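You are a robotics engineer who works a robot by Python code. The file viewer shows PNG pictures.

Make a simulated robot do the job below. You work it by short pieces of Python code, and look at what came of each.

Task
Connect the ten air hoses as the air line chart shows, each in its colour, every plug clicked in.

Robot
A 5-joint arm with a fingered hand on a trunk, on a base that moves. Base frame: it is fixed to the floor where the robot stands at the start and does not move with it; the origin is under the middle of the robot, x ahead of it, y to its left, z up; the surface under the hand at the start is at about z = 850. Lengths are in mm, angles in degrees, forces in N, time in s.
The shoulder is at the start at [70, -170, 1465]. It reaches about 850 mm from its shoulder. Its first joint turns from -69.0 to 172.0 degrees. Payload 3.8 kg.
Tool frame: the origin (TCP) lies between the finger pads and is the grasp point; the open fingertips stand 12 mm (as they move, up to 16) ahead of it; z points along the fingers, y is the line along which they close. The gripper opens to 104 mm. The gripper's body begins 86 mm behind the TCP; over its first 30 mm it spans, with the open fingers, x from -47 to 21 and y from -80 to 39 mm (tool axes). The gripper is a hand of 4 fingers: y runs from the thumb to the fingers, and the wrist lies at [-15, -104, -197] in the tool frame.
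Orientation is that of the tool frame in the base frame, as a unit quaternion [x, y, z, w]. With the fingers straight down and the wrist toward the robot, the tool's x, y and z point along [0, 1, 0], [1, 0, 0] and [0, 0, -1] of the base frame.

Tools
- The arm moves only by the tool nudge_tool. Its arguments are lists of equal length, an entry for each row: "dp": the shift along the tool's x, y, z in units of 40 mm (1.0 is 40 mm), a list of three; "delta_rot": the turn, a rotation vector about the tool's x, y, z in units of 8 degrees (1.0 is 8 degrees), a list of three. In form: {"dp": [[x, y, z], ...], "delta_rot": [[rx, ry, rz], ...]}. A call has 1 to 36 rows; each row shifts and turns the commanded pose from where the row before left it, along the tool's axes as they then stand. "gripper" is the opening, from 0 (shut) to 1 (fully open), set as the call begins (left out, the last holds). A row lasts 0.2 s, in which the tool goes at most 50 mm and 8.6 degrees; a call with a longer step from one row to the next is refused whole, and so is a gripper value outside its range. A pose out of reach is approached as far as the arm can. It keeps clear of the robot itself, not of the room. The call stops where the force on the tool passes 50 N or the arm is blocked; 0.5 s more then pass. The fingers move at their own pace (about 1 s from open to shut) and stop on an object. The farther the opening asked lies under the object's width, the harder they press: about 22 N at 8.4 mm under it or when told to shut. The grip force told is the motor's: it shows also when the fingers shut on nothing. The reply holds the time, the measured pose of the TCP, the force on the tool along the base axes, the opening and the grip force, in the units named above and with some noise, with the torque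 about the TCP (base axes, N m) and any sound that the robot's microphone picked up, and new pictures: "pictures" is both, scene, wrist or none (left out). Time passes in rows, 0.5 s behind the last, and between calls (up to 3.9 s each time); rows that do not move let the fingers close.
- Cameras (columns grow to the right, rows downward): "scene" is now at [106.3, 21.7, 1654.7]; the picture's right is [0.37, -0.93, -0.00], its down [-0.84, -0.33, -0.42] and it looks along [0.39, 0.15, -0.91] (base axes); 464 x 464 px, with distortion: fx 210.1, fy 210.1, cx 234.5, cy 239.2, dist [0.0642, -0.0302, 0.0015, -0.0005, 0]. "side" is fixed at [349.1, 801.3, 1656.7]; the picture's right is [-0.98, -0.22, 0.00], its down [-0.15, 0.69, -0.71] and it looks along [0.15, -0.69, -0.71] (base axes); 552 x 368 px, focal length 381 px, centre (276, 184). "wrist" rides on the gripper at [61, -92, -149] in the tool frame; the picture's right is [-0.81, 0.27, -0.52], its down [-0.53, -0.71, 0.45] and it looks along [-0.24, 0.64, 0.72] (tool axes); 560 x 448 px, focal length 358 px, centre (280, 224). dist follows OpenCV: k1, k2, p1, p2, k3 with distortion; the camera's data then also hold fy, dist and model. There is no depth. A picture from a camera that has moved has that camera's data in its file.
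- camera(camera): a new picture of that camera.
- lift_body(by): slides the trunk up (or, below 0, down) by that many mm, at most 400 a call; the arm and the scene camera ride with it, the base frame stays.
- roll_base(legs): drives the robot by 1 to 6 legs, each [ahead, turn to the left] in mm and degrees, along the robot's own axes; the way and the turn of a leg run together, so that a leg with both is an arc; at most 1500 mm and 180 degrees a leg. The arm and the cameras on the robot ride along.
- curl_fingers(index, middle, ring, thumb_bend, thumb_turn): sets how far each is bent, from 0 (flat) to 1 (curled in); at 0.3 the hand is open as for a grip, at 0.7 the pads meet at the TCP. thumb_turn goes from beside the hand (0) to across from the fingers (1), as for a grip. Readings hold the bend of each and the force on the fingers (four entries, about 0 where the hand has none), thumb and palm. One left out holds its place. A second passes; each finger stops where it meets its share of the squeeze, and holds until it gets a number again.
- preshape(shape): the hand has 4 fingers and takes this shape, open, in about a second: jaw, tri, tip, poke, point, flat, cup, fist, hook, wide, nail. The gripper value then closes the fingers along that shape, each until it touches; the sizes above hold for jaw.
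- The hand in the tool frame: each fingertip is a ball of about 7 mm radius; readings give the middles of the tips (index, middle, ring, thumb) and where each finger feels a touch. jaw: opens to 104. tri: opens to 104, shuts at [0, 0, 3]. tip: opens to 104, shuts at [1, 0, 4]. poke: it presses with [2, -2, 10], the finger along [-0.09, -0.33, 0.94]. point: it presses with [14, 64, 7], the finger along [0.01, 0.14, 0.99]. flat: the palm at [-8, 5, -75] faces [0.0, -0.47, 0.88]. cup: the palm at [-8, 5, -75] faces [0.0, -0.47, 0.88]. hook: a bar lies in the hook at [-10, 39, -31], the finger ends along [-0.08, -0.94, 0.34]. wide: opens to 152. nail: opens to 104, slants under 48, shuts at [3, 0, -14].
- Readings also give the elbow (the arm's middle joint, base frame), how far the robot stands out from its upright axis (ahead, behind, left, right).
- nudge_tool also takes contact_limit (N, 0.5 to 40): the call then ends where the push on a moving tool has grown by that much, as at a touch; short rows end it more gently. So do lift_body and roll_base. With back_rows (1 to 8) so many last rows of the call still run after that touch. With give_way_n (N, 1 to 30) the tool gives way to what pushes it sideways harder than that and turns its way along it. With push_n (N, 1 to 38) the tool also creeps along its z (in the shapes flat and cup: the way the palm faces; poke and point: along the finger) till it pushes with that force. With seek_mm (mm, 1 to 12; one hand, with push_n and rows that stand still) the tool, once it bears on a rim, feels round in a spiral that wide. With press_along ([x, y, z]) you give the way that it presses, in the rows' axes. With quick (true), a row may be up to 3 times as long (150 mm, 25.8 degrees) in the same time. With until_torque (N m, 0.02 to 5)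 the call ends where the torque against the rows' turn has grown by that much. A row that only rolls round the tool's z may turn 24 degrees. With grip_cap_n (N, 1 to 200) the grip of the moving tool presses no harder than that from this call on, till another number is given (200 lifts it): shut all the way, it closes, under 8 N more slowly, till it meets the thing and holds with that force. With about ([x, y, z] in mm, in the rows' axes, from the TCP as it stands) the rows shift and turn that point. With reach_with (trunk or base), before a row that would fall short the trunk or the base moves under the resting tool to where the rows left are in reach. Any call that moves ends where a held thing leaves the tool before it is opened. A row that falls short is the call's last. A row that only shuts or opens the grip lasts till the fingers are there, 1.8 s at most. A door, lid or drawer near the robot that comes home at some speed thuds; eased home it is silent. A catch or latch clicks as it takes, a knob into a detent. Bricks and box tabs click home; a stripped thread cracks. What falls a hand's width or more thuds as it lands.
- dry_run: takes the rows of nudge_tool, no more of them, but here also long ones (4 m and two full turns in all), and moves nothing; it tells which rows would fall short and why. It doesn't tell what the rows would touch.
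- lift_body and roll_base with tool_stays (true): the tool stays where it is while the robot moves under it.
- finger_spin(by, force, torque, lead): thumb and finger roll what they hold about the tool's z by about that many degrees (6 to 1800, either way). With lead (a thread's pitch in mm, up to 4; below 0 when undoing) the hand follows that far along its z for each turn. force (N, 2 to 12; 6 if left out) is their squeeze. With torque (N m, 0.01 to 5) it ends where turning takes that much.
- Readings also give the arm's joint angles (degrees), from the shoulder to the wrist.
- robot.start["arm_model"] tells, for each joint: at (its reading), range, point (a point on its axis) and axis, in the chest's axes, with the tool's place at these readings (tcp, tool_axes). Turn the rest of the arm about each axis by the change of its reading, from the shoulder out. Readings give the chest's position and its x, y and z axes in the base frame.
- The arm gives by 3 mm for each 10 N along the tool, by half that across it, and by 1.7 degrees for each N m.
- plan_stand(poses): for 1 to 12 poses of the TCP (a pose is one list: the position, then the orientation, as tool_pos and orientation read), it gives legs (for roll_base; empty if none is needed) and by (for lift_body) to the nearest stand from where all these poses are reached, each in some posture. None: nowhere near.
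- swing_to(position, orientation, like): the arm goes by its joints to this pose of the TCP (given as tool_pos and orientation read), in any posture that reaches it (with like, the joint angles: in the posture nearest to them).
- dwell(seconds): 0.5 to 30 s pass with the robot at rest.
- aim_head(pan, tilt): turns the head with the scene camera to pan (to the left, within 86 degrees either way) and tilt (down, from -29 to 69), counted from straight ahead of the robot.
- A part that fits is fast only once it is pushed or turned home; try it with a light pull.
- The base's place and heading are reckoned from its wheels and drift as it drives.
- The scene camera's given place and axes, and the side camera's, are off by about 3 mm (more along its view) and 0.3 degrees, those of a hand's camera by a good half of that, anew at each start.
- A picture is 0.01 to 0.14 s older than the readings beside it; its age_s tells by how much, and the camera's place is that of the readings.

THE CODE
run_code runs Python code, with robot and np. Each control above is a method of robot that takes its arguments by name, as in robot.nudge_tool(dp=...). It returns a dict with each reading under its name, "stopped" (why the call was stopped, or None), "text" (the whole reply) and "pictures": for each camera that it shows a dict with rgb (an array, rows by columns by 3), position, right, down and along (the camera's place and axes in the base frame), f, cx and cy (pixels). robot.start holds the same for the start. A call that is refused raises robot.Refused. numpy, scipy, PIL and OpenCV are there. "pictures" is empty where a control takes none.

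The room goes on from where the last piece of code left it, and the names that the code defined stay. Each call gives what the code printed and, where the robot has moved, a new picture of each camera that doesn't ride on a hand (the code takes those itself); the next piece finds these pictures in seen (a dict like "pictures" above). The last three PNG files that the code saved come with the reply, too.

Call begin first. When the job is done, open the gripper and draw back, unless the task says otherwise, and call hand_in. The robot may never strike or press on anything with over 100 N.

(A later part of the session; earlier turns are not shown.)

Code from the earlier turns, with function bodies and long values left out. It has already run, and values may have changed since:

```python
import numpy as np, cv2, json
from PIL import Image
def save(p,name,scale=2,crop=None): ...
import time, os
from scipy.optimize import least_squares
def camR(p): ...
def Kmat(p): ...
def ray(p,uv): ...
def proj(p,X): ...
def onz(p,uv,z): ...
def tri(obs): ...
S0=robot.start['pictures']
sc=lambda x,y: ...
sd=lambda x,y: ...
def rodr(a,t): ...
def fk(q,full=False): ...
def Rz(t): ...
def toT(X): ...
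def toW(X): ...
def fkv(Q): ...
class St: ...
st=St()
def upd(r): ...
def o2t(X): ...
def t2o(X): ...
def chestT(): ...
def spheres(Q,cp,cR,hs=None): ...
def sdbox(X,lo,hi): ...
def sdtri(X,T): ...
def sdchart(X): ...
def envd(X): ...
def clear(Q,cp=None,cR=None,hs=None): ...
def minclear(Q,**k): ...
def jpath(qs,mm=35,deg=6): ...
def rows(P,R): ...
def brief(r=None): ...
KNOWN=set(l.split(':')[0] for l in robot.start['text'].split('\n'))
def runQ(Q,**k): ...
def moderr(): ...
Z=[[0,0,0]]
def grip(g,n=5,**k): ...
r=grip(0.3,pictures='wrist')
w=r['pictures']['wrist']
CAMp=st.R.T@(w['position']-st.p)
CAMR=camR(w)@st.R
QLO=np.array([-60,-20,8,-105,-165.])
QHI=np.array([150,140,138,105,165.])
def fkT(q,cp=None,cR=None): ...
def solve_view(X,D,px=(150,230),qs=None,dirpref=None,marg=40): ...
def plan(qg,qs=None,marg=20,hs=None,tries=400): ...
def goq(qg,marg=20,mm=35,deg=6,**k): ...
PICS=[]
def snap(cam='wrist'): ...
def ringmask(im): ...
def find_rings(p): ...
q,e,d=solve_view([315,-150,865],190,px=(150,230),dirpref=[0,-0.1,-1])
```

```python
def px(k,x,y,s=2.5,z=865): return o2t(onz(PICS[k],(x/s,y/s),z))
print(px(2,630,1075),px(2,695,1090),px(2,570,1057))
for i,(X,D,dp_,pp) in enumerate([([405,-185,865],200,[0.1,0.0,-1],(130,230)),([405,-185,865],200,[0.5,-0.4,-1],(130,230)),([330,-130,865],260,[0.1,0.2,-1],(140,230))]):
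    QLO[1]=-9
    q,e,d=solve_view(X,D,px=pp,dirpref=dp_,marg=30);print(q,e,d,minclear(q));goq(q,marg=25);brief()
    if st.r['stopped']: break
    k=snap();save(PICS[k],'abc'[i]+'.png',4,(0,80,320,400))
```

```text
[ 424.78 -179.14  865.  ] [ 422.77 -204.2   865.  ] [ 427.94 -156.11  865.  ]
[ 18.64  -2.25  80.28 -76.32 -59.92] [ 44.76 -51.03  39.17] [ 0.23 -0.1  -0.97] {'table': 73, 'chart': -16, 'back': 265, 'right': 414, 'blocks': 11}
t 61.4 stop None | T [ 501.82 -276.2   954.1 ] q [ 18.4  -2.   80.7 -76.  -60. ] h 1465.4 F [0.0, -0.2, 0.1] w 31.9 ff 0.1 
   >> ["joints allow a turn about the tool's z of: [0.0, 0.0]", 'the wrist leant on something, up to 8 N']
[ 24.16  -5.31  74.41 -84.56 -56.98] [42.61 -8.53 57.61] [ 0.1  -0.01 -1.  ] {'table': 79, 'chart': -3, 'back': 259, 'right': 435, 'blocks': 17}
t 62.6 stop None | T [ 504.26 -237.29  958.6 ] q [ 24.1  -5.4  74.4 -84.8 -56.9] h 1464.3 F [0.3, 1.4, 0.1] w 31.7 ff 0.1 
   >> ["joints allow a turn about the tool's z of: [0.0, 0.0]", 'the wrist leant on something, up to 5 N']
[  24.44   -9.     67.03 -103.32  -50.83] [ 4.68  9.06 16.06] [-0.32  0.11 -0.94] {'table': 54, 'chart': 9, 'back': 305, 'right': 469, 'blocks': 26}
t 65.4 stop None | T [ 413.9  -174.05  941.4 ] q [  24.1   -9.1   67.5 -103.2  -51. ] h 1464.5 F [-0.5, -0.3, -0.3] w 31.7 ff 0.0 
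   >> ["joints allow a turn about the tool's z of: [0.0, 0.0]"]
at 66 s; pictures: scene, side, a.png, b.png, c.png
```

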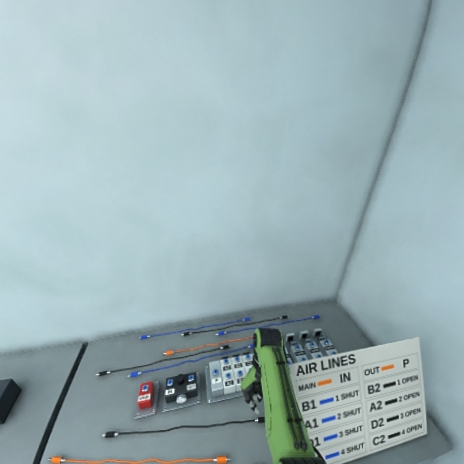

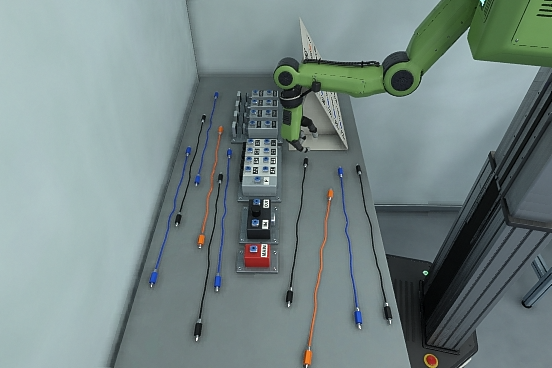

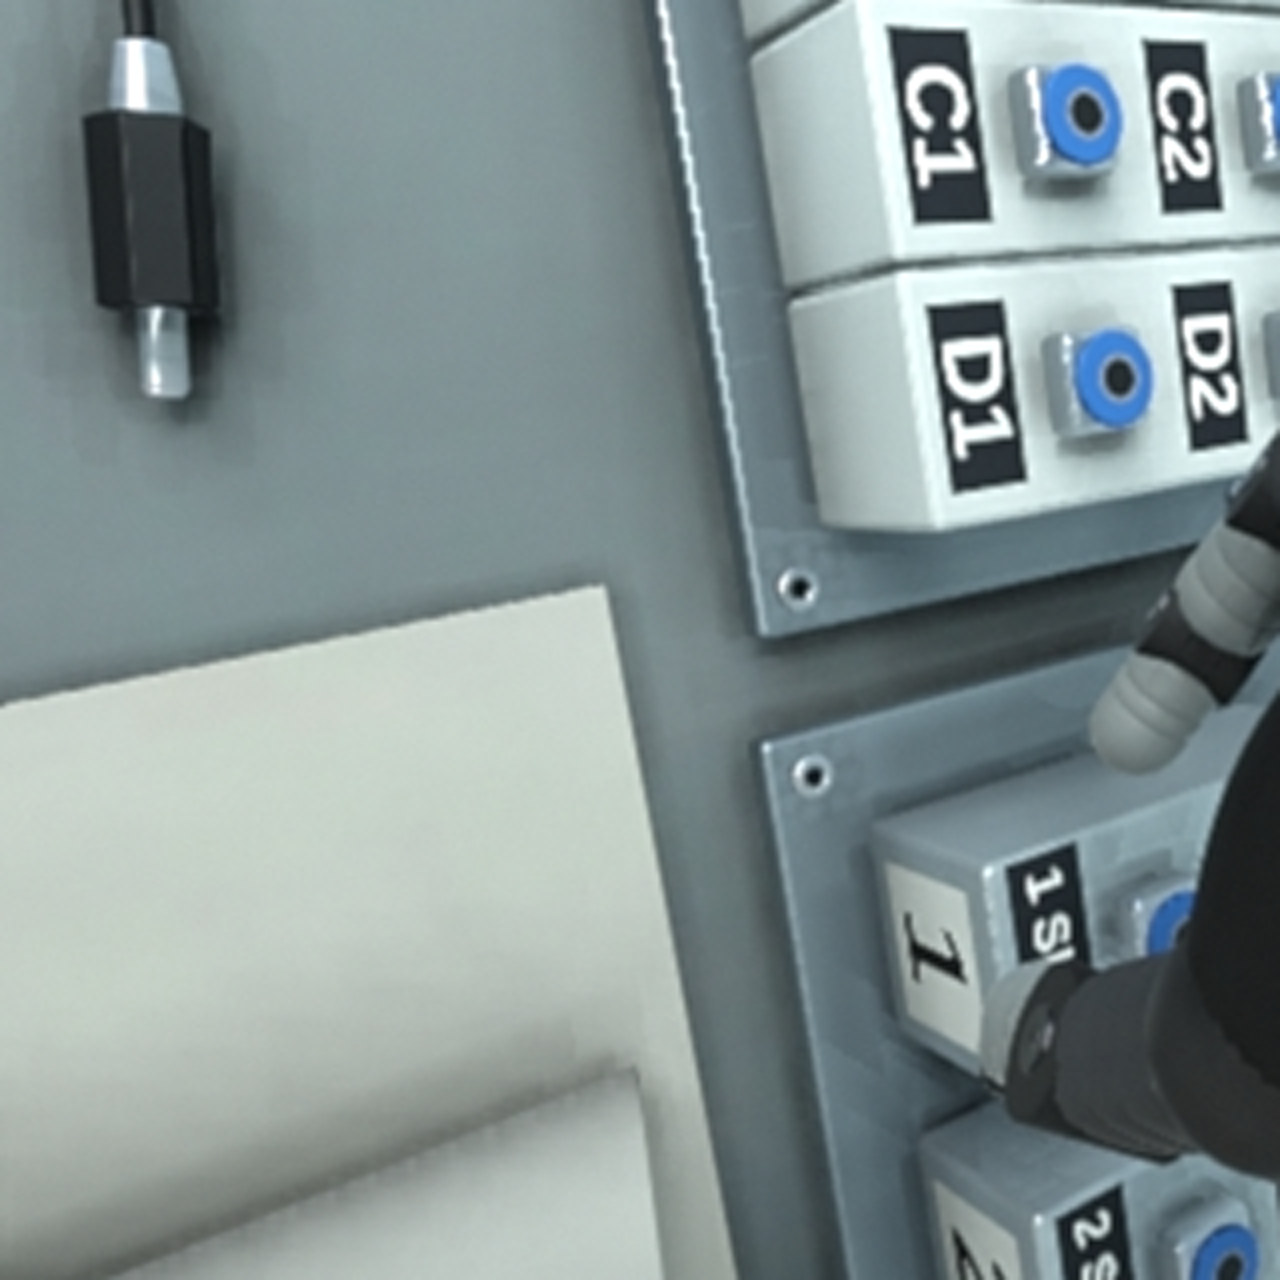

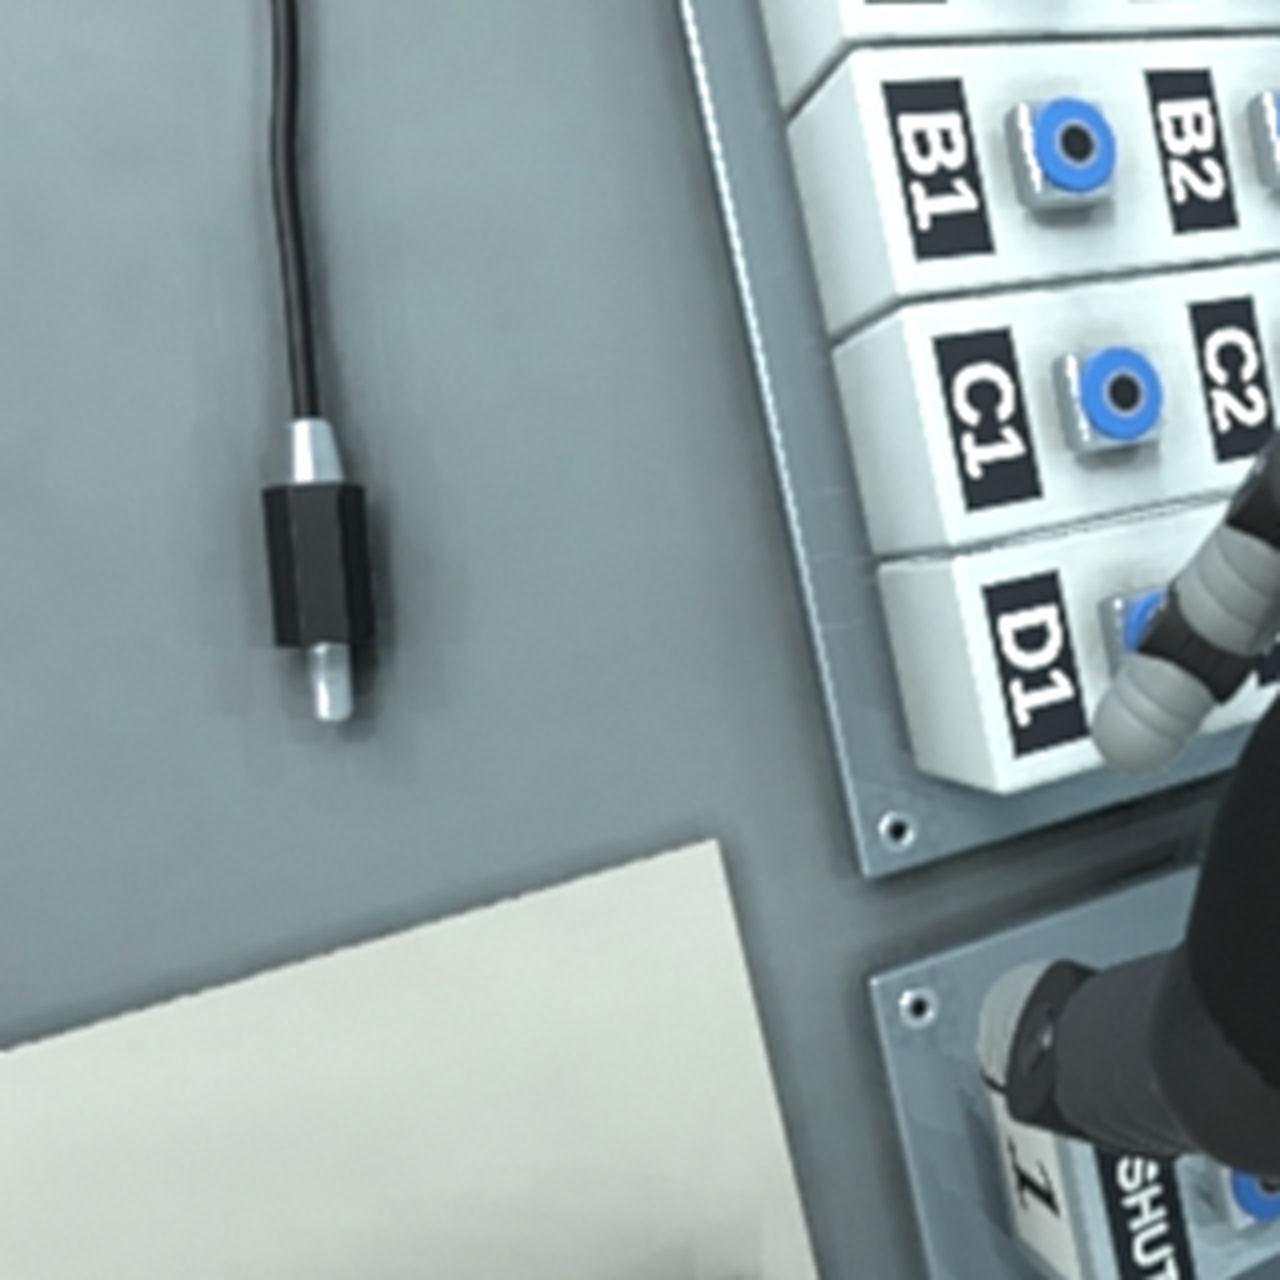

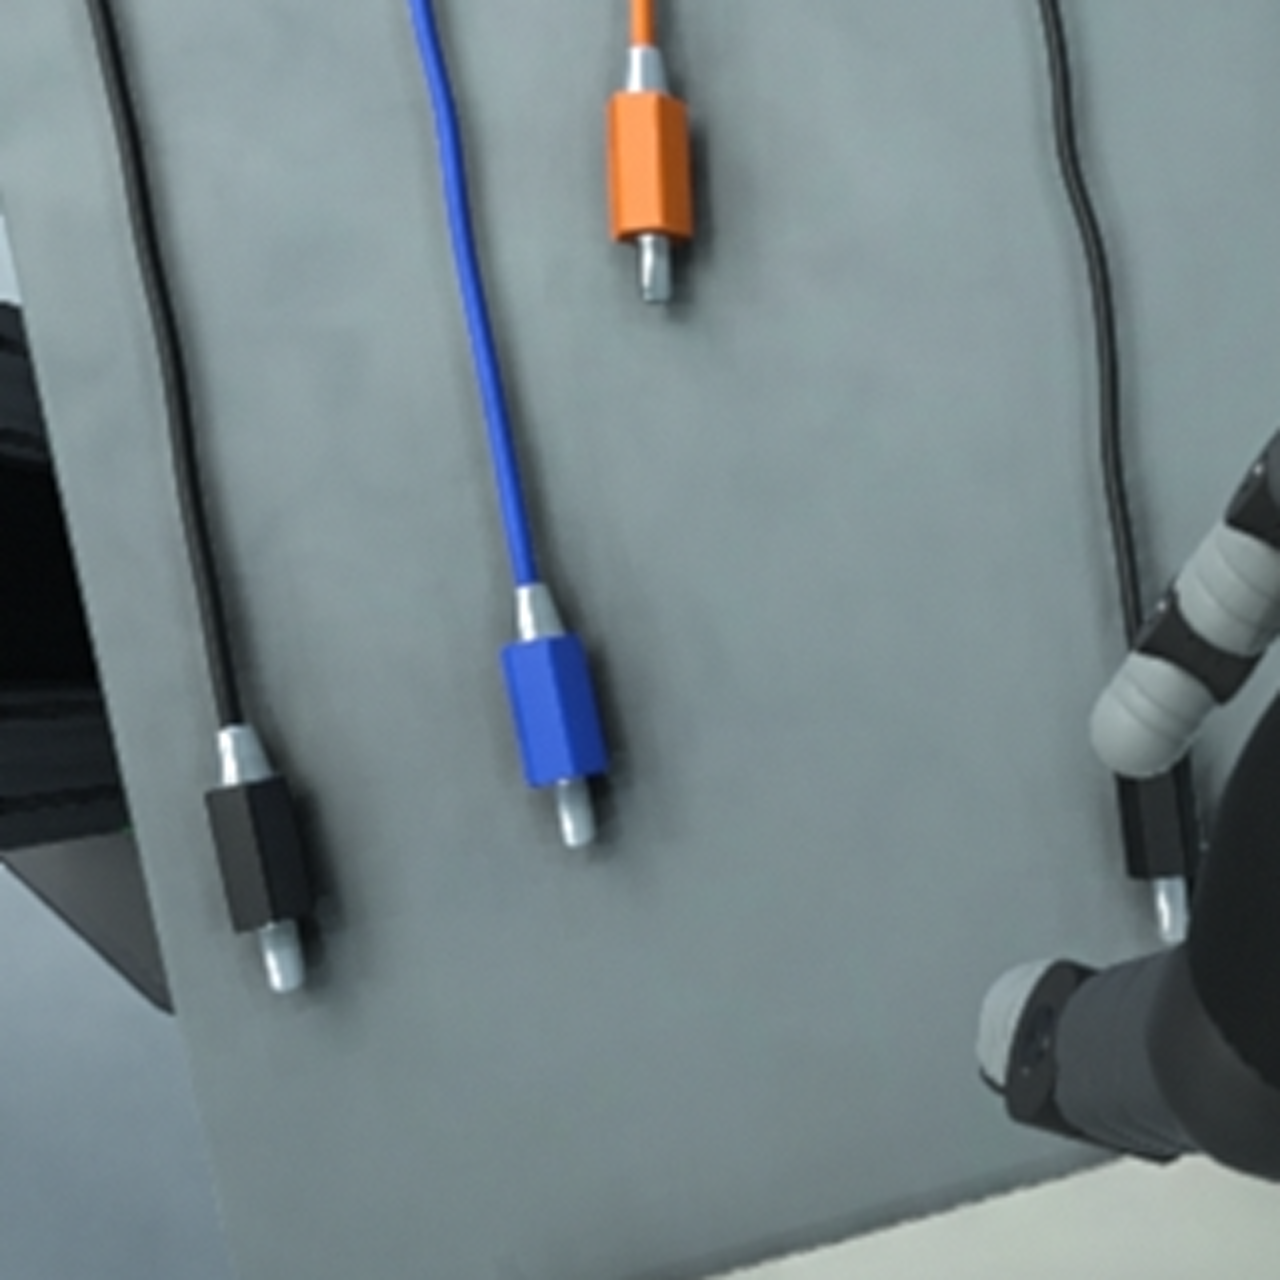

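```python
def c4(k,x,y,z): return o2t(onz(PICS[k],(x/4,y/4+80),z))
print('chart base corner before',px(1,437,962,z=860),px(2,775,932,z=860))
print('after',c4(3,605,585,860),c4(4,716,840,860),'edge',c4(4,0,1050,860),c4(4,820,1278,860), c4(5,710,1278,860),c4(5,1130,1155,860))
a=S0['side']['rgb'];b=seen['side']['rgb']
save(np.hstack([a[0:180,260:380],b[0:180,260:380]]),'a.png',6)
def t4(obs): 
    X,e=tri([(PICS[k],(x/4,y/4+80)) for k,x,y in obs]);return o2t(X),e
print('tip',t4([(3,167,398),(4,333,720),(5,1172,940)]))
print('front',t4([(3,160,310),(4,327,645),(5,1165,877)]))
print('back',t4([(3,148,118),(4,315,485)]))
print('collar',t4([(3,140,38),(4,310,420)]))
print('width',c4(4,265,490,865),c4(4,365,487,865),'stem',c4(4,312,680,865),c4(4,350,680,865),'hose',c4(4,283,300,860),c4(4,308,300,860))
print('screw',t4([(3,798,588),(4,897,830)]),'corner',t4([(3,605,585),(4,716,840)]))
```

```text
chart base corner before [ 485.89 -231.54  860.  ] [ 480.98 -229.44  860.  ]
after [ 475.92 -239.33  860.  ] [ 475.1  -237.38  860.  ] edge [ 370.12 -238.55  860.  ] [ 477.18 -321.31  860.  ] [ 327.06 -240.5   860.  ] [ 405.1  -238.52  860.  ]
tip (array([ 421.27, -202.37,  861.72]), [0.5, 0.9, 0.5])
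front (array([ 422.66, -190.62,  863.26]), [0.6, 0.9, 0.7])
back (array([ 425.85, -164.49,  858.46]), [0.4, 0.4])
collar (array([ 427.04, -153.93,  858.26]), [0.2, 0.2])
width [ 418.8  -164.43  865.  ] [ 432.39 -166.25  865.  ] stem [ 419.27 -194.67  865.  ] [ 424.37 -195.87  865.  ] hose [ 426.91 -134.72  860.  ] [ 430.37 -135.09  860.  ]
screw (array([ 508.17, -245.29,  861.67]), [0.8, 0.8]) corner (array([ 476.31, -238.86,  856.68]), [1.0, 1.0])
at 66 s; pictures: a.png
```

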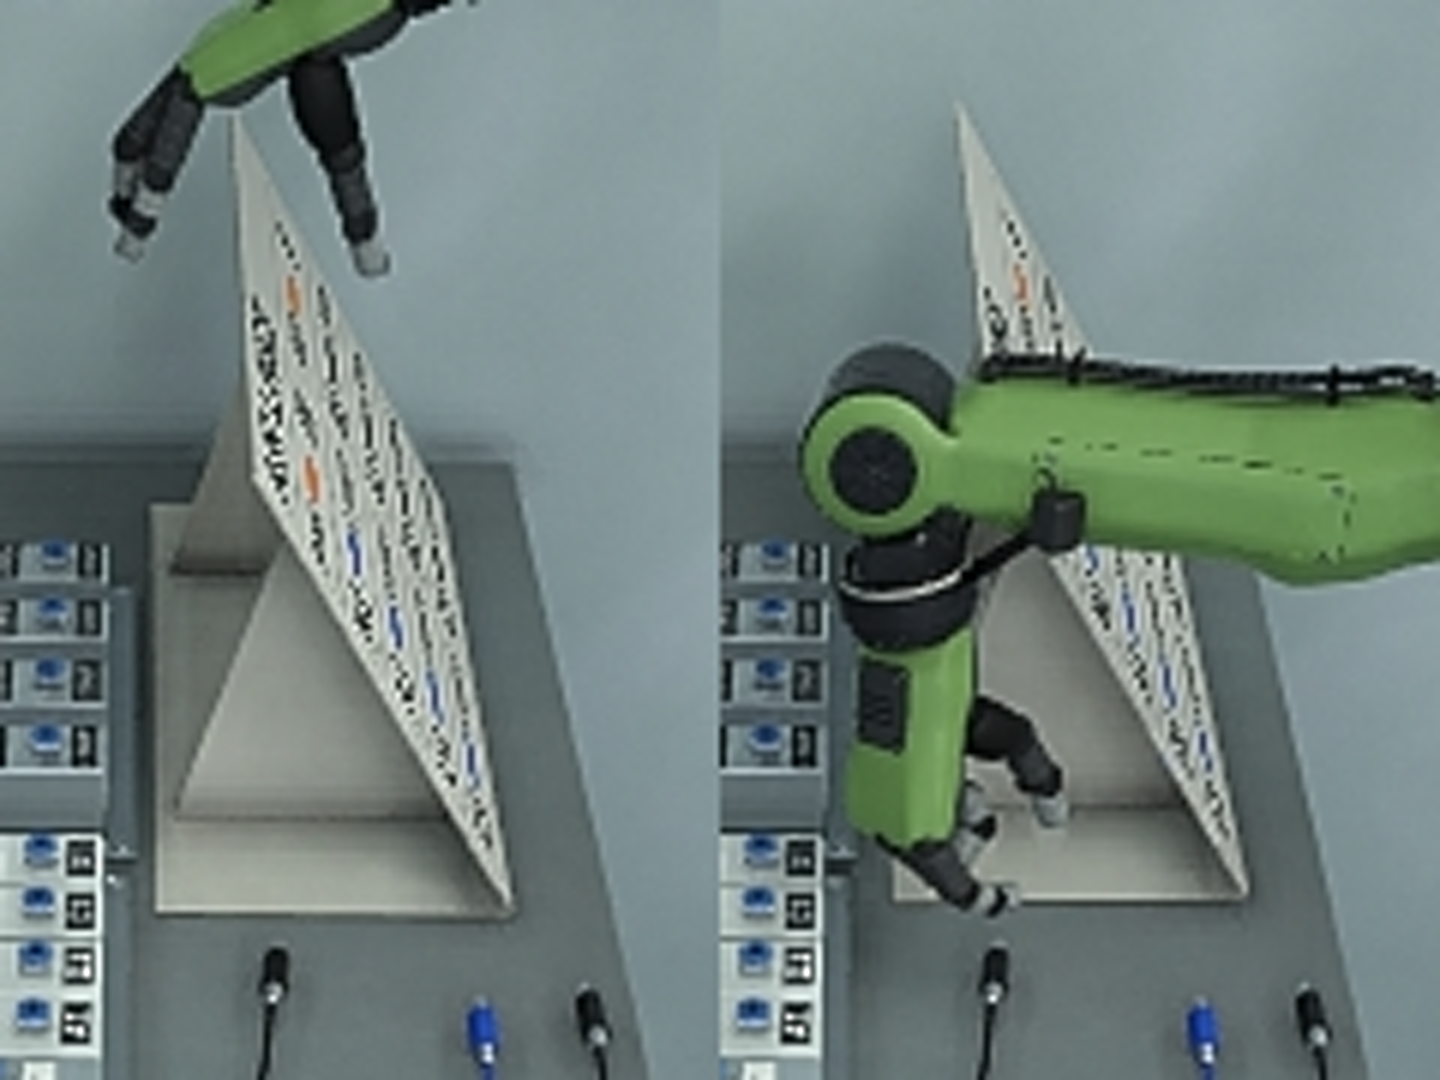

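```python
CH=np.array([[284,853],[480,853],[442,1124.]]);CHV=(-668,-236)
def guard(Q,mins=None,hs=None):
    mn={'chart':20,'back':12,'right':25,'table':10,'blocks':10};mn.update(mins or {})
    Qd=jpath(list(Q),10,3) if len(Q)>1 else Q
    c=clear(Qd,hs=hs)
    for k,v in c.items():
        lim=min(mn[k],v[0]-0.7)
        if v.min()<lim: raise Exception(f'guard {k} {v.min():.1f} start {v[0]:.1f}')
_runQ=runQ
def runQ(Q,mins=None,hs=None,**k):
    guard(Q,mins,hs);r=_runQ(Q,**k)
    if r['stopped'] or 'leant' in r['text'] or 'out of reach' in r['text']:
        brief()
        if 'contact_limit' not in k: raise Exception('move stopped')
    return r
KNOWN.add("joints allow a turn about the tool's z of")
t0=time.time()
print(minclear(st.q))
qv=[35,-6,105,-40,0]
print(fkT(qv)[0],minclear(qv))
pl=plan(qv,marg=25);print(pl)
runQ(jpath(pl));brief();print(time.time()-t0)
```

```text
{'table': 53, 'chart': 13, 'back': 308, 'right': 470, 'blocks': 26}
[ 677.42 -253.38 1408.17] {'table': 292, 'chart': 139, 'back': 143, 'right': 414, 'blocks': 334}
Traceback (most recent call last):
  File "code14", line 22, in <module>
    pl=plan(qv,marg=25);print(pl)
  File "code9", line 34, in plan
    if best is None: raise Exception('no path')
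                     ^^^^^^^^^^^^^^^^^^^^^^^^^^
Exception: no path
at 66 s; pictures: none, as the robot has not moved
```

```python
MARG={'chart':25,'back':20,'right':35,'table':30,'blocks':25}
def plan(qg,qs=None,marg=None,hs=None,cp=None,cR=None,extra=None,iters=3000):
    qs=st.q.copy() if qs is None else np.array(qs,float);qg=np.array(qg,float)
    if cp is None: cp,cR=chestT()
    mg=dict(MARG);mg.update(marg or {})
    c=clear(np.array([qs,qg]),cp,cR,hs);lim={k:min(mg[k],v.min()-0.3) for k,v in c.items()}
    def ok(a,b):
        n=int(np.abs(b-a).max()/1.5)+2;Q=a+(b-a)*np.linspace(0,1,n)[:,None]
        c=clear(Q,cp,cR,hs)
        if not all(v.min()>=lim[k] for k,v in c.items()): return False
        return extra is None or extra(Q)
    if ok(qs,qg): return [qs,qg]
    rng=np.random.default_rng(1);A=[(qs,-1)];B=[(qg,-1)];W=np.array([1,1,.8,.5,.25]);path=None
    lo=np.maximum(QLO,np.minimum(qs,qg)-45);hi=np.minimum(QHI,np.maximum(qs,qg)+45)
    def ext(T,x,step):
        i=int(np.argmin(np.linalg.norm((np.array([t[0] for t in T])-x)*W,axis=1)));d=x-T[i][0];L=np.linalg.norm(d*W)
        y=x if L<=step else T[i][0]+d*step/L
        if ok(T[i][0],y): T.append((y,i));return L<=step,True
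        return False,False
    def tr(T):
        o=[];i=len(T)-1
        while i>=0: o.append(T[i][0]);i=T[i][1]
        return o
    for it in range(iters):
        T,U=(A,B) if it%2==0 else (B,A)
        _,g=ext(T,rng.uniform(lo,hi),rng.choice([4,12]))
        if g:
            while True:
                done,g=ext(U,T[-1][0],15)
                if done or not g: break
            if done: path=tr(A)[::-1]+tr(B)[1:];break
    if path is None: raise Exception('no path')
    for it in range(150):
        if len(path)<3: break
        i,j=sorted(rng.choice(len(path)-1,2,replace=False));a=path[i]+(path[i+1]-path[i])*rng.random();b=path[j]+(path[j+1]-path[j])*rng.random()
        if ok(a,b): path=path[:i+1]+[a,b]+path[j+1:]
    i=0;out=[path[0]]
    while i<len(path)-1:
        j=len(path)-1
        while j>i+1 and not ok(path[i],path[j]): j-=1
        out.append(path[j]);i=j
    return out
def goq(qg,marg=None,mm=35,deg=6,hs=None,mins=None,extra=None,**k):
    return runQ(jpath(plan(qg,marg=marg,hs=hs,extra=extra),mm,deg),mins=mins,hs=hs,**k)
def lift(by,mins=None,hs=None,**k):
    cp,cR=chestT();mn={'chart':20,'back':12,'right':25,'table':10,'blocks':10};mn.update(mins or {})
    c0=clear(st.q,cp,cR,hs)
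    for s in np.linspace(0,1,25):
        c=clear(st.q,cp+[0,0,by*s],cR,hs)
        for kk,v in c.items():
            if v[0]<min(mn[kk],c0[kk][0]-0.7): raise Exception(f'lift guard {kk} {v[0]:.1f}')
    while abs(by)>0.3:
        b=float(np.clip(by,-400,400));r=upd(robot.lift_body(by=b,**k));by-=b
        if r['stopped']: brief();break
t0=time.time()
pl=plan(qv);print(np.array(pl),time.time()-t0);Q=jpath(pl);print(clear(Q)['chart'])
S,rad=spheres(st.q,*chestT());print(sdchart(S)-rad)
```

```text
Traceback (most recent call last):
  File "code15", line 57, in <module>
    pl=plan(qv);print(np.array(pl),time.time()-t0);Q=jpath(pl);print(clear(Q)['chart'])
  File "code15", line 33, in plan
    if path is None: raise Exception('no path')
                     ^^^^^^^^^^^^^^^^^^^^^^^^^^
Exception: no path
at 66 s; pictures: none, as the robot has not moved
```

```python
S,rad=spheres(st.q,*chestT())
for s,r_,d in zip(S[0],rad,sdchart(S)[0]-rad): print(s,r_,round(d))
for i in range(5):
    for s in(-3,3):
        q=st.q.copy();q[i]+=s;print(i,s,minclear(q))
```

```text
[ 423.08 -158.41  924.07] 9.0 69
[ 400.54 -189.9   952.43] 9.0 37
[ 411.81 -174.15  938.25] 8.0 54
[ 467.65 -142.95  941.11] 30.0 63
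[ 412.44 -192.91  994.08] 16.0 27
[ 482.   -141.23  988.28] 35.0 62
[ 471.8  -163.22 1023.46] 38.0 36
[ 444.94 -184.12 1038.14] 30.0 22
[ 474.4  -180.95 1073.54] 40.0 20
[ 414.64 -148.79 1124.37] 26.0 64
[ 435.97 -162.1  1114.69] 26.0 48
[  34.01 -180.04 1464.48] 65.0 469
[  76.87 -175.07 1391.01] 62.5 394
[ 119.73 -170.1  1317.54] 60.0 322
[ 162.59 -165.14 1244.06] 57.5 253
[ 205.45 -160.17 1170.59] 55.0 185
[ 275.96 -169.23 1165.57] 53.25 124
[ 346.46 -178.28 1160.55] 51.5 65
[ 416.97 -187.34 1155.52] 49.75 13
[ 487.47 -196.4  1150.5 ] 48.0 18
0 -3 {'table': 32, 'chart': 4, 'back': 324, 'right': 470, 'blocks': 43}
0 3 {'table': 76, 'chart': 20, 'back': 292, 'right': 467, 'blocks': 21}
1 -3 {'table': 60, 'chart': 33, 'back': 304, 'right': 470, 'blocks': 26}
1 3 {'table': 48, 'chart': -7, 'back': 311, 'right': 446, 'blocks': 29}
2 -3 {'table': 40, 'chart': 11, 'back': 309, 'right': 470, 'blocks': 35}
2 3 {'table': 67, 'chart': 18, 'back': 307, 'right': 468, 'blocks': 24}
3 -3 {'table': 55, 'chart': 13, 'back': 308, 'right': 470, 'blocks': 37}
3 3 {'table': 52, 'chart': 13, 'back': 308, 'right': 470, 'blocks': 16}
4 -3 {'table': 53, 'chart': 13, 'back': 308, 'right': 470, 'blocks': 27}
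4 3 {'table': 53, 'chart': 13, 'back': 308, 'right': 470, 'blocks': 26}
at 66 s; pictures: none, as the robot has not moved
```

```python
q1=st.q+[3,0,6,0,0];q2=st.q+[8,0,22,8,0];qv=np.array([35,-6,105,-40,0.])
Q=jpath([st.q,q1,q2,qv],25,5);c=clear(Q);print(c['chart'],c['blocks'])
t0=time.time();runQ(Q);brief();print(time.time()-t0)
qv=np.array([38,-5,128,-30,0.]);goq(qv);brief()
r=upd(robot.aim_head(pan=-18,tilt=22));p=r['pictures']['scene']
def overlay(p,name=None,scale=3,crop=None,hs=None):
    im=cv2.resize(p['rgb'],None,fx=scale,fy=scale,interpolation=cv2.INTER_CUBIC)
    S,rad=spheres(st.q,st.cp,st.cR,hs)
    for s,r_ in zip(S[0],rad):
        d=(s-p['position'])@p['along']
        if d>60: uv=proj(p,s)*scale;cv2.circle(im,(int(uv[0]),int(uv[1])),int(r_/d*p['f']*scale),(255,0,0),1)
    if crop: im=im[crop[1]*scale:crop[3]*scale,crop[0]*scale:crop[2]*scale]
    if name: Image.fromarray(im).save(name)
    return im
overlay(p,'a.png',3);
```

```text
[ 13.4   18.2   18.5   16.8   16.02  22.08  31.89  43.1   54.57  65.82  77.56  88.08  98.97 110.18 115.74 118.03 120.36 122.71 125.09 127.49 129.91 132.36
 133.73 134.6  135.51 136.44 137.39 138.36 139.36] [ 26.45  21.98  28.41  42.91  61.18  73.33  90.46 109.12 128.66 149.02 170.14 181.58 194.07 207.6  220.17 232.17 245.04 258.78 273.36 288.76 304.95 321.9
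 334.48 334.44 334.4  334.37 334.35 334.34 334.33]
t 71.7 stop None | T [ 678.59 -255.01 1409.7 ] q [ 35.5  -5.9 104.4 -40.1  -0.2] h 1464.4 F [-1.0, 0.0, -0.6] w 31.7 ff 0.0 
3.409818410873413
t 73.8 stop None | T [ 536.36 -251.9  1619.5 ] q [ 38.   -4.9 128.3 -30.6  -0.1] h 1464.4 F [0.2, 0.8, 0.3] w 31.7 ff 0.1
at 75 s; pictures: scene, side, a.png
```

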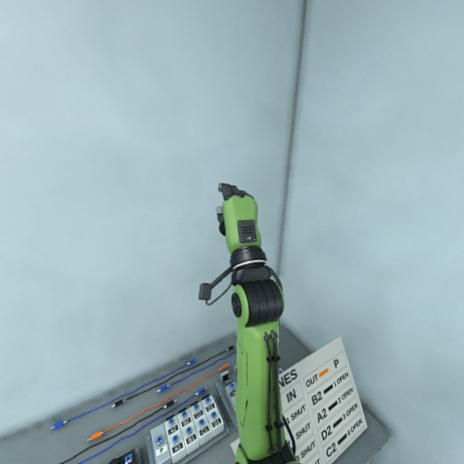

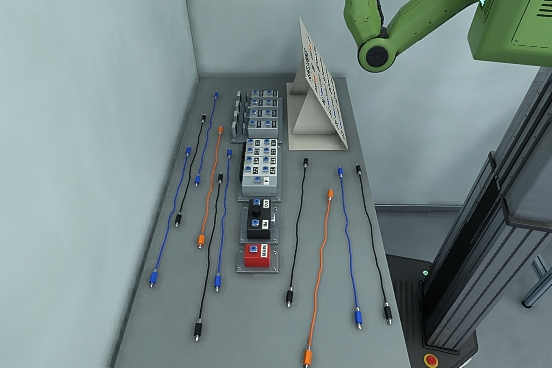

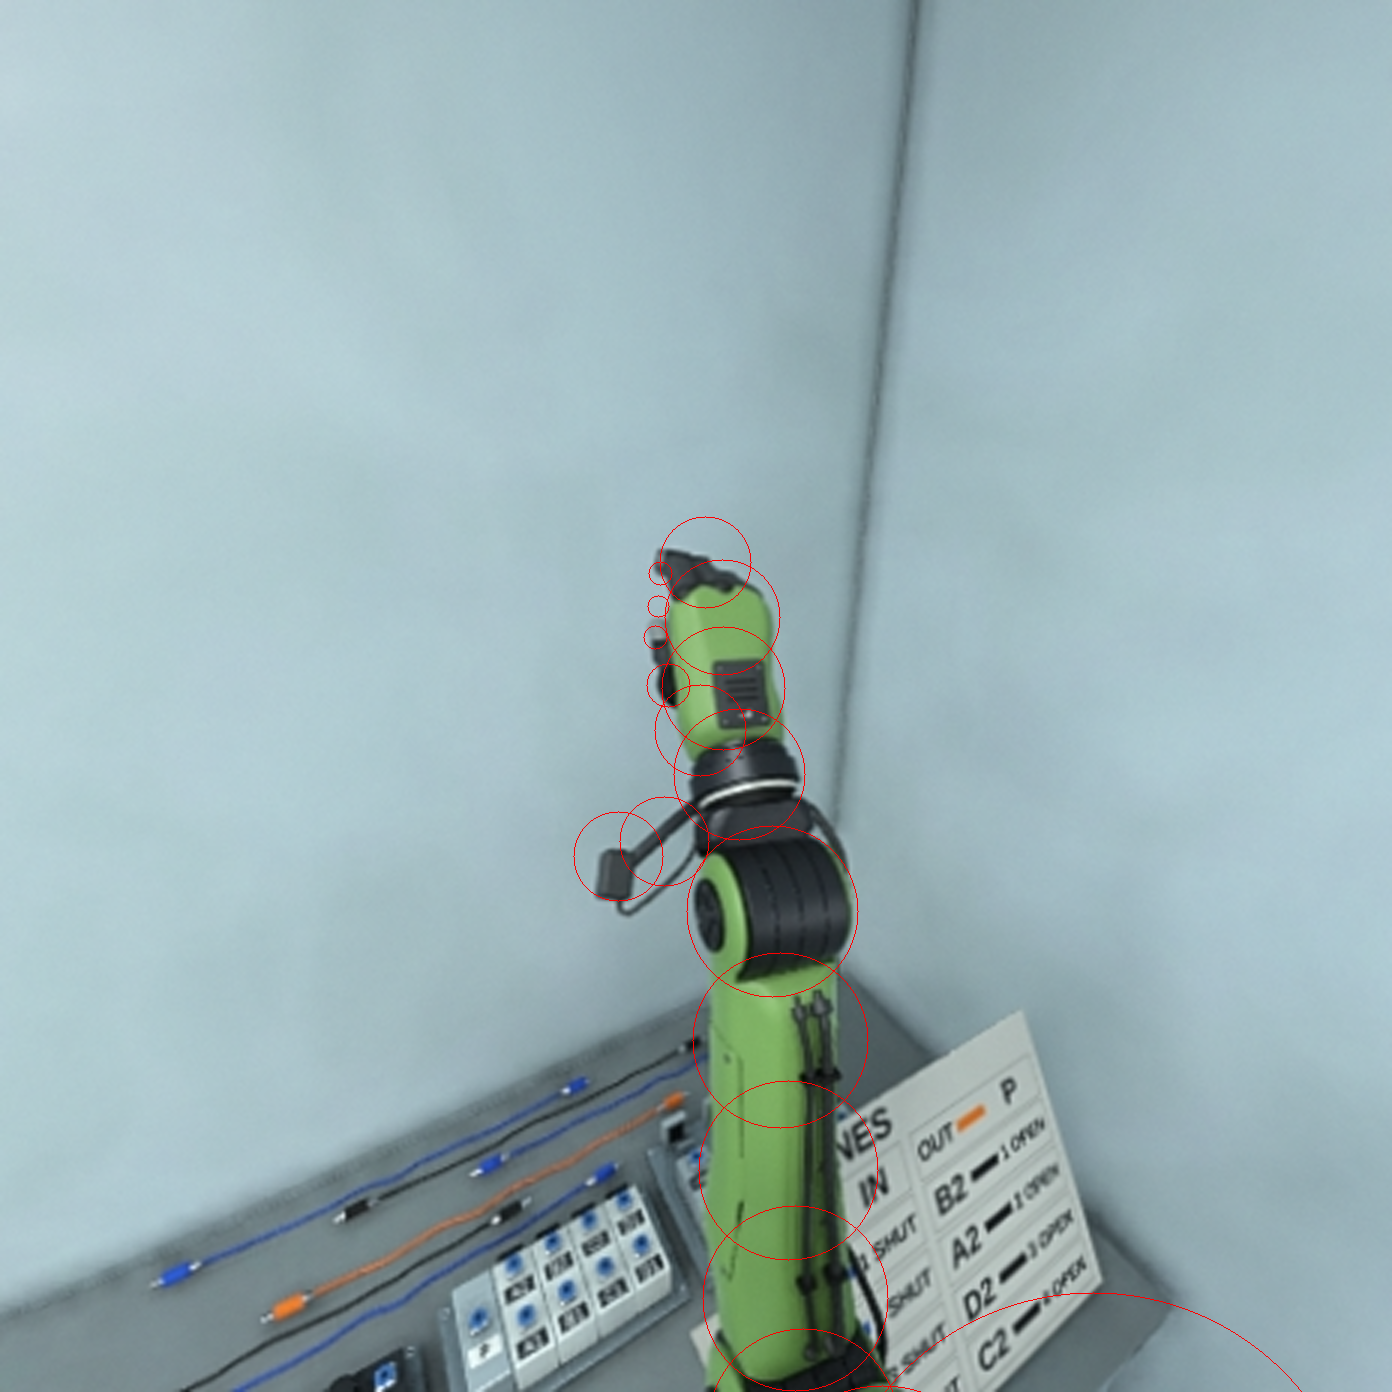

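```python
def look_at(Xo):
    d=st.cR.T@(np.array(Xo)-st.cp)-np.array([60,0,200.])
    r=upd(robot.aim_head(pan=float(np.clip(np.degrees(np.arctan2(d[1],d[0])),-85,85)),tilt=float(np.clip(np.degrees(np.arctan2(-d[2],np.hypot(d[0],d[1]))),-28,68))))
    p=dict(r['pictures']['scene']);p.update(tp=st.p.copy(),tR=st.R.copy(),q=st.q.copy(),epoch=st.epoch,cp=st.cp.copy(),cam='scene',tips=st.tips.copy());return p
HV=[]
for ro in [30,-60,-150]:
    goq([45,-5,135,-15,ro]);p=look_at(st.p+st.R@[0,-20,-70]);HV.append(p)
    print(st.R.T@(p['position']-st.p))
def toolgrid(p,plane,val,sc=5):
    # rectify onto a tool plane
    a=np.arange(-150,90,1/sc*1.5);b=np.arange(-210,30,1/sc*1.5);A,B=np.meshgrid(a,b[::-1])
    X=np.stack([np.full_like(A,val),A,B] if plane=='x' else [A+30,np.full_like(A,val),B],-1).reshape(-1,3)
    uv=proj(p,X@p['tR'].T+p['tp']).reshape(A.shape+(2,)).astype(np.float32)-0.5
    im=cv2.remap(p['rgb'],uv[...,0],uv[...,1],cv2.INTER_CUBIC)
    for t in range(-200,100,20):
        x=int((t-(30 if plane=='y' else 0)+150)*sc/1.5);y=int((30-t)*sc/1.5)
        cv2.line(im,(x,0),(x,im.shape[0]),(255,255,0) if t else (255,0,0),1);cv2.line(im,(0,y),(im.shape[1],y),(255,255,0) if t else (255,0,0),1)
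        cv2.putText(im,str(t),(x+2,12),0,0.4,(0,0,0));cv2.putText(im,str(t),(2,y-2),0,0.4,(0,0,0))
    return im
Image.fromarray(toolgrid(HV[0],'x',0)).save('a.png');Image.fromarray(toolgrid(HV[1],'y',25)).save('b.png');Image.fromarray(toolgrid(HV[2],'x',-27)).save('c.png')
```

```text
[ 247.8  115.  -170.3]
[-172.8   195.76 -234.8 ]
[-272.17 -146.2    20.45]
at 87 s; pictures: scene, side, a.png, b.png, c.png
```

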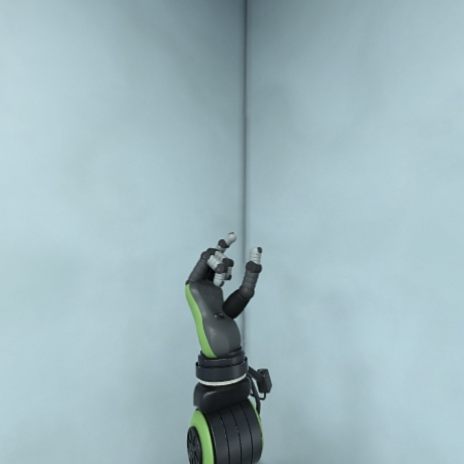

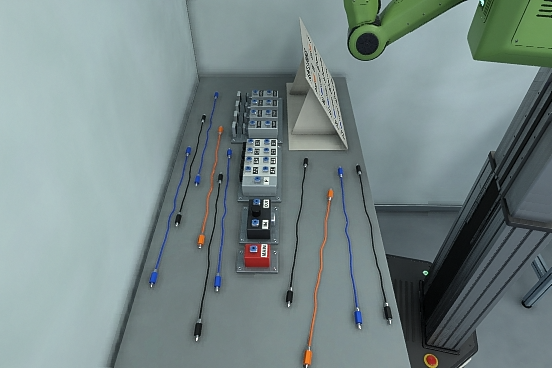

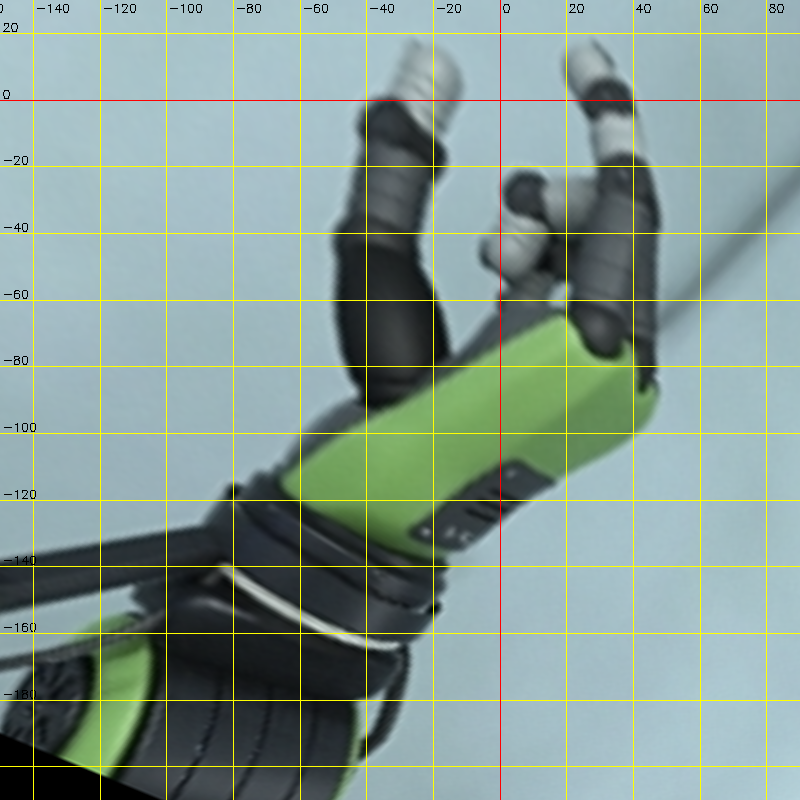

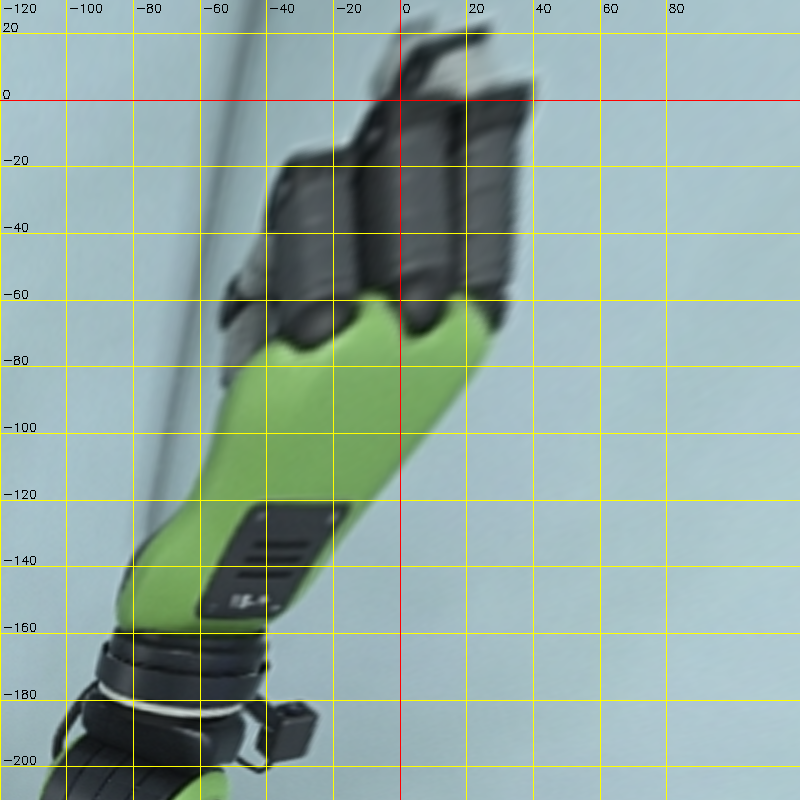

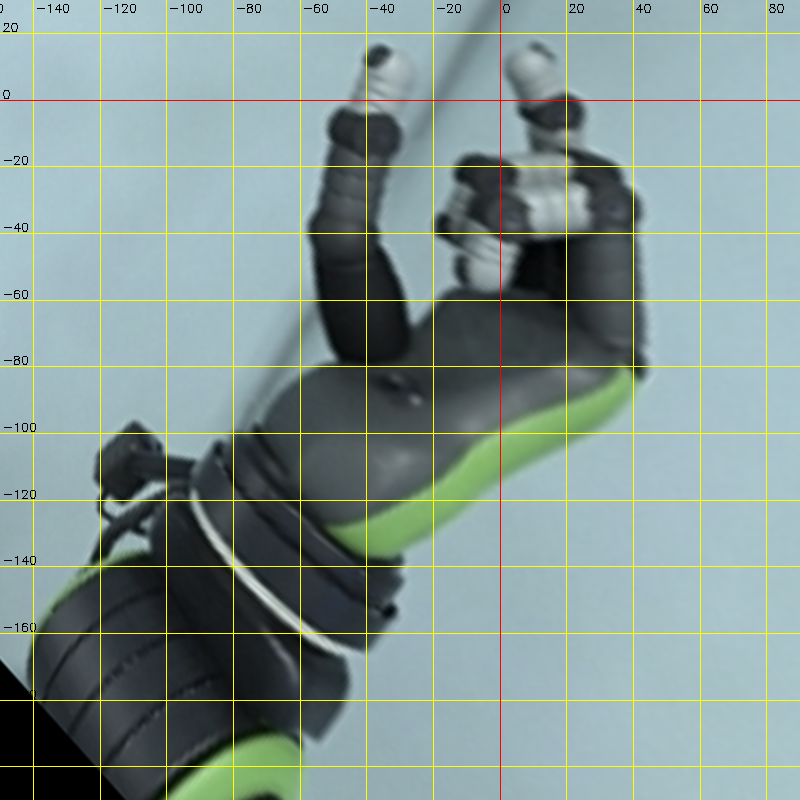

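```python
def handmodel(w=32):
    y=w/2+7
    return np.array([[0,y,3.5,7.5],[2,y*.8+13,-10,8],[4,y*.45+26,-30,9.5],[6,y*.2+29,-52,10.5],[7,32,-78,14],
     [-11,29,-28,9.5],[-10,2,-29,8.5],[-10,15,-28,8],[-11,32,-55,11],[-29,31,-37,10],[-26,1,-38,8.5],[-27,16,-37,8],[-25,-7,-56,8],[-30,32,-58,11],[-31,30,-80,15],[-12,32,-82,15],
     [0,-y,3.5,8.5],[0,-y*.8-14,-14,11],[0,-y*.45-27,-45,14],[0,-35,-75,18],
     [-25,5,-88,24],[-1,5,-90,24],[-22,-25,-105,27],[-3,-25,-105,27],[-13,-45,-118,36],[-15,-62,-142,38],[63,-96,-155,22],[35,-82,-150,16]],float)
HANDS=handmodel(32)
ZT=854.
BLOCKS=[([528,-530,850],[690,-285,917]),([515,-240,850],[635,-28,917]),([530,10,850],[592,135,917]),([550,55,850],[585,92,937]),([535,160,850],[592,215,917]),([497,-550,850],[700,235,863])]
QLO=np.array([-60,-8,10,-108,-165.]);QHI=np.array([150,140,138,108,165.])
def chest_of(b,h): return np.array([b[0],b[1],h])+Rz(np.radians(b[2]))@[3,-1.8,0],Rz(np.radians(b[2]))
def baseT(): 
    X=o2t([st.base[0],st.base[1],0]);return np.array([X[0],X[1],st.base[2]+np.degrees(np.arctan2(st.TR[1,0],st.TR[0,0]))])
LEGS=np.array([[283,430],[223,510],[283,-680],[500,430],[500,-680],[-645,-173],[-645,-400]],float)
BASEF=300
def baseclear(b,h=1465):
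    R=Rz(np.radians(b[2]))[:2,:2];o=np.array(b[:2])
    L=(LEGS-o)@R;dl=sdbox(L,[-272,-309],[BASEF,309]).min()-25
    cor=np.array([[-272,-309],[-272,309],[BASEF,309],[BASEF,-309]])@R.T+o
    col=np.array([[-50,-115],[-50,115],[-230,-115],[-230,115]])@R.T+o
    tab=min(237-col[:,0].max(),sdbox(((np.array([187,489])-o)@R)[None],[-230,-115],[-50,115])[0], (187-col[:,0].max()) if col[:,1].max()>489 else 1e3)
    g=np.array([[x,y,z] for x in(-50,60,175) for y in(-130,0,130) for z in(-150,-60)])@Rz(np.radians(b[2])).T+[b[0],b[1],h]
    return np.array([dl,cor[:,1].min()+715,tab,sdchart(g).min(),g[:,2].min()-930])
def dvec(al): return np.array([np.sin(np.radians(al)),0,np.cos(np.radians(al))])
PIN=np.array([0,0,3.5])
def task_ins(X,al=50,pin=PIN,d=None):
    d=dvec(al) if d is None else d
    return lambda p,R: np.r_[p+R@pin-X,300*(R@d-[0,0,-1])]
def task_pick(X,ang,al=50,wal=300):
    D=np.array([np.cos(np.radians(ang)),np.sin(np.radians(ang)),0]);Y=np.cross(D,[0,0,1])*np.sign(al)
    return lambda p,R: np.r_[p+R@PIN-X,300*(R[:,1]-Y),wal*(R@dvec(al))[2]]
def heading(R): a=R@[0,.6,.8];return np.degrees(np.arctan2(a[1],a[0]))
SM={'chart':35,'back':12,'right':40,'table':-5,'blocks':-5}
def solve_stance(tasks,b0,freeb=True,h0=1350,q00=None,sm=None,hd=None,wb=0.005,hs=None,fixh=False):
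    n=len(tasks);sm={**SM,**(sm or {})}
    q00=[[20,20,80,-50,0]]*n if q00 is None else q00
    x0=np.r_[b0,np.concatenate([np.r_[np.clip(q,QLO+.01,QHI-.01),h0] for q in q00])].astype(float)
    eb=np.array([900,900,120]) if freeb else np.full(3,1e-4)
    hl,hh=(h0-1e-4,h0+1e-4) if fixh else (1100,1480)
    lo=np.r_[np.array(b0)-eb,np.tile(np.r_[QLO,hl],n)];hi=np.r_[np.array(b0)+eb,np.tile(np.r_[QHI,hh],n)]
    def f(x):
        b=x[:3];res=[wb*(b-b0)]
        for i,t in enumerate(tasks):
            q=x[3+6*i:8+6*i];h=x[8+6*i];cp,cR=chest_of(b,h);p,R=fkT(q,cp,cR)
            res.append(t(p,R));c=clear(q,cp,cR,hs);res.append([max(0,sm[k]-v[0]) for k,v in c.items()])
            res.append(np.maximum(0,np.array([30,40,30,30,30])-baseclear(b,h)))
            res.append([0.05*max(0,35-q[2]),0.05*max(0,-3-q[1]),0.05*max(0,-98-q[3]),0.05*max(0,q[2]-125),0.002*(q[1]-20)])
            if hd is not None and hd[i] is not None: res.append([0.3*(heading(R)-hd[i])])
        return np.concatenate(res)
    s=least_squares(f,x0,bounds=(lo,hi),x_scale=np.r_[8,8,1,np.tile([1,1,1,1,1,8],n)],max_nfev=60)
    out=[]
    for i,t in enumerate(tasks):
        q=s.x[3+6*i:8+6*i];h=s.x[8+6*i];cp,cR=chest_of(s.x[:3],h);p,R=fkT(q,cp,cR)
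        out.append(dict(q=q,h=h,err=np.linalg.norm(t(p,R)),hd=heading(R),cl=minclear(q,cp=cp,cR=cR,hs=hs)))
    return s.x[:3],out,s.cost
def show(res):
    b,o,c=res;print('base',b,'cost',round(c,1),baseclear(b))
    for k in o: print('    q',k['q'].round(),'h',round(k['h']),'err',round(k['err'],1),'hd',round(k['hd']),list(k['cl'].values()))
PORT={'MAIN':[567,186.5],'IN':[565,108],'OUT':[565,34],'P':[565.8,-51.2],'A1':[545.2,-92.8],'B1':[545.3,-134.3],'C1':[545.6,-175.8],'D1':[545.6,-217.3],'A2':[594.5,-92.6],'B2':[594.6,-134.1],'C2':[594.7,-175.6],'D2':[595,-217.1],
 '1S':[545.3,-314.4],'2S':[545.9,-376.4],'3S':[546.3,-438.6],'4S':[546.6,-500.9],'1O':[594.7,-314.2],'2O':[595,-376.3],'3O':[595.6,-438.5],'4O':[595.8,-500.7]}
PORT={k:np.r_[v,915.] for k,v in PORT.items()}
t0=time.time();rng=np.random.default_rng(0)
for nm in ['4S','1S']:
    rs=[]
    for i in range(10):
        b0=np.array([rng.uniform(-50,200),rng.uniform(-300,200),rng.uniform(-60,20)])
        rs.append(solve_stance([task_ins(PORT[nm]+[0,0,14])],b0,q00=[[rng.uniform(-20,60),rng.uniform(0,120),70,-70,rng.uniform(-40,100)]],h0=rng.uniform(1200,1450),wb=0.001))
    rs.sort(key=lambda r:r[2]);print(nm,time.time()-t0)
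    for r_ in rs[:5]: show(r_)
```

```text
4S 6.617842197418213
base [178.18 -10.55  23.12] cost 0.0 [ 30.   313.47  59.65 263.93 385.  ]
    q [  5.  41.  44. -98.  67.] h 1475 err 0.0 hd -130 [67, 35, 114, 171, 4]
base [165.34 -20.91  24.02] cost 0.0 [ 29.99 301.13  70.53 262.   385.  ]
    q [ 12.  41.  35. -98.  68.] h 1470 err 0.0 hd -136 [67, 49, 104, 167, 4]
base [231.14  66.66 -14.07] cost 2291.0 [ 31.05 408.98  26.39 244.39 385.  ]
    q [-11.  53. 123. -77.   8.] h 1274 err 26.3 hd -55 [88, -27, 241, 208, 26]
base [-48.51  20.64  12.2 ] cost 2452.0 [ 87.53 376.13 310.08 386.63 385.  ]
    q [ 11.  54.  87. -75.   7.] h 1251 err 23.4 hd -56 [79, -31, 245, 185, 16]
base [-1.21 58.85 12.22] cost 2513.2 [ 31.34 414.28 262.74 371.89 385.  ]
    q [  0.  53.  84. -72.  20.] h 1361 err 51.0 hd -63 [105, -14, 249, 202, 42]
1S 13.152032375335693
base [-58.46 221.32  17.43] cost 0.0 [ 30.   560.04 308.72 521.54 385.  ]
    q [ 13.  58.  83. -84.  12.] h 1206 err 0.0 hd -65 [67, 35, 231, 385, 4]
base [ 10.95 168.4   30.17] cost 0.0 [ 30.   479.56 211.48 476.26 385.  ]
    q [  2.  53.  63. -98.  48.] h 1354 err 0.0 hd -100 [66, 35, 193, 373, 3]
base [-98.4 245.7  35.4] cost 0.0 [ 90.09 551.25 309.53 606.71 385.  ]
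    q [ -2.  59.  41. -47.  33.] h 1376 err 0.0 hd -64 [67, 35, 233, 386, 4]
base [-56.28 200.99  26.99] cost 0.1 [ 64.1  517.21 285.65 526.52 385.  ]
    q [ -7.  59.  73. -71.  34.] h 1334 err 0.0 hd -65 [67, 35, 231, 385, 4]
base [-78.98 228.15  16.27] cost 0.1 [ 43.85 570.32 331.76 536.22 385.  ]
    q [ 25.  58.  82. -86.   0.] h 1137 err 0.0 hd -64 [67, 35, 233, 386, 4]
at 87 s; pictures: none, as the robot has not moved
```

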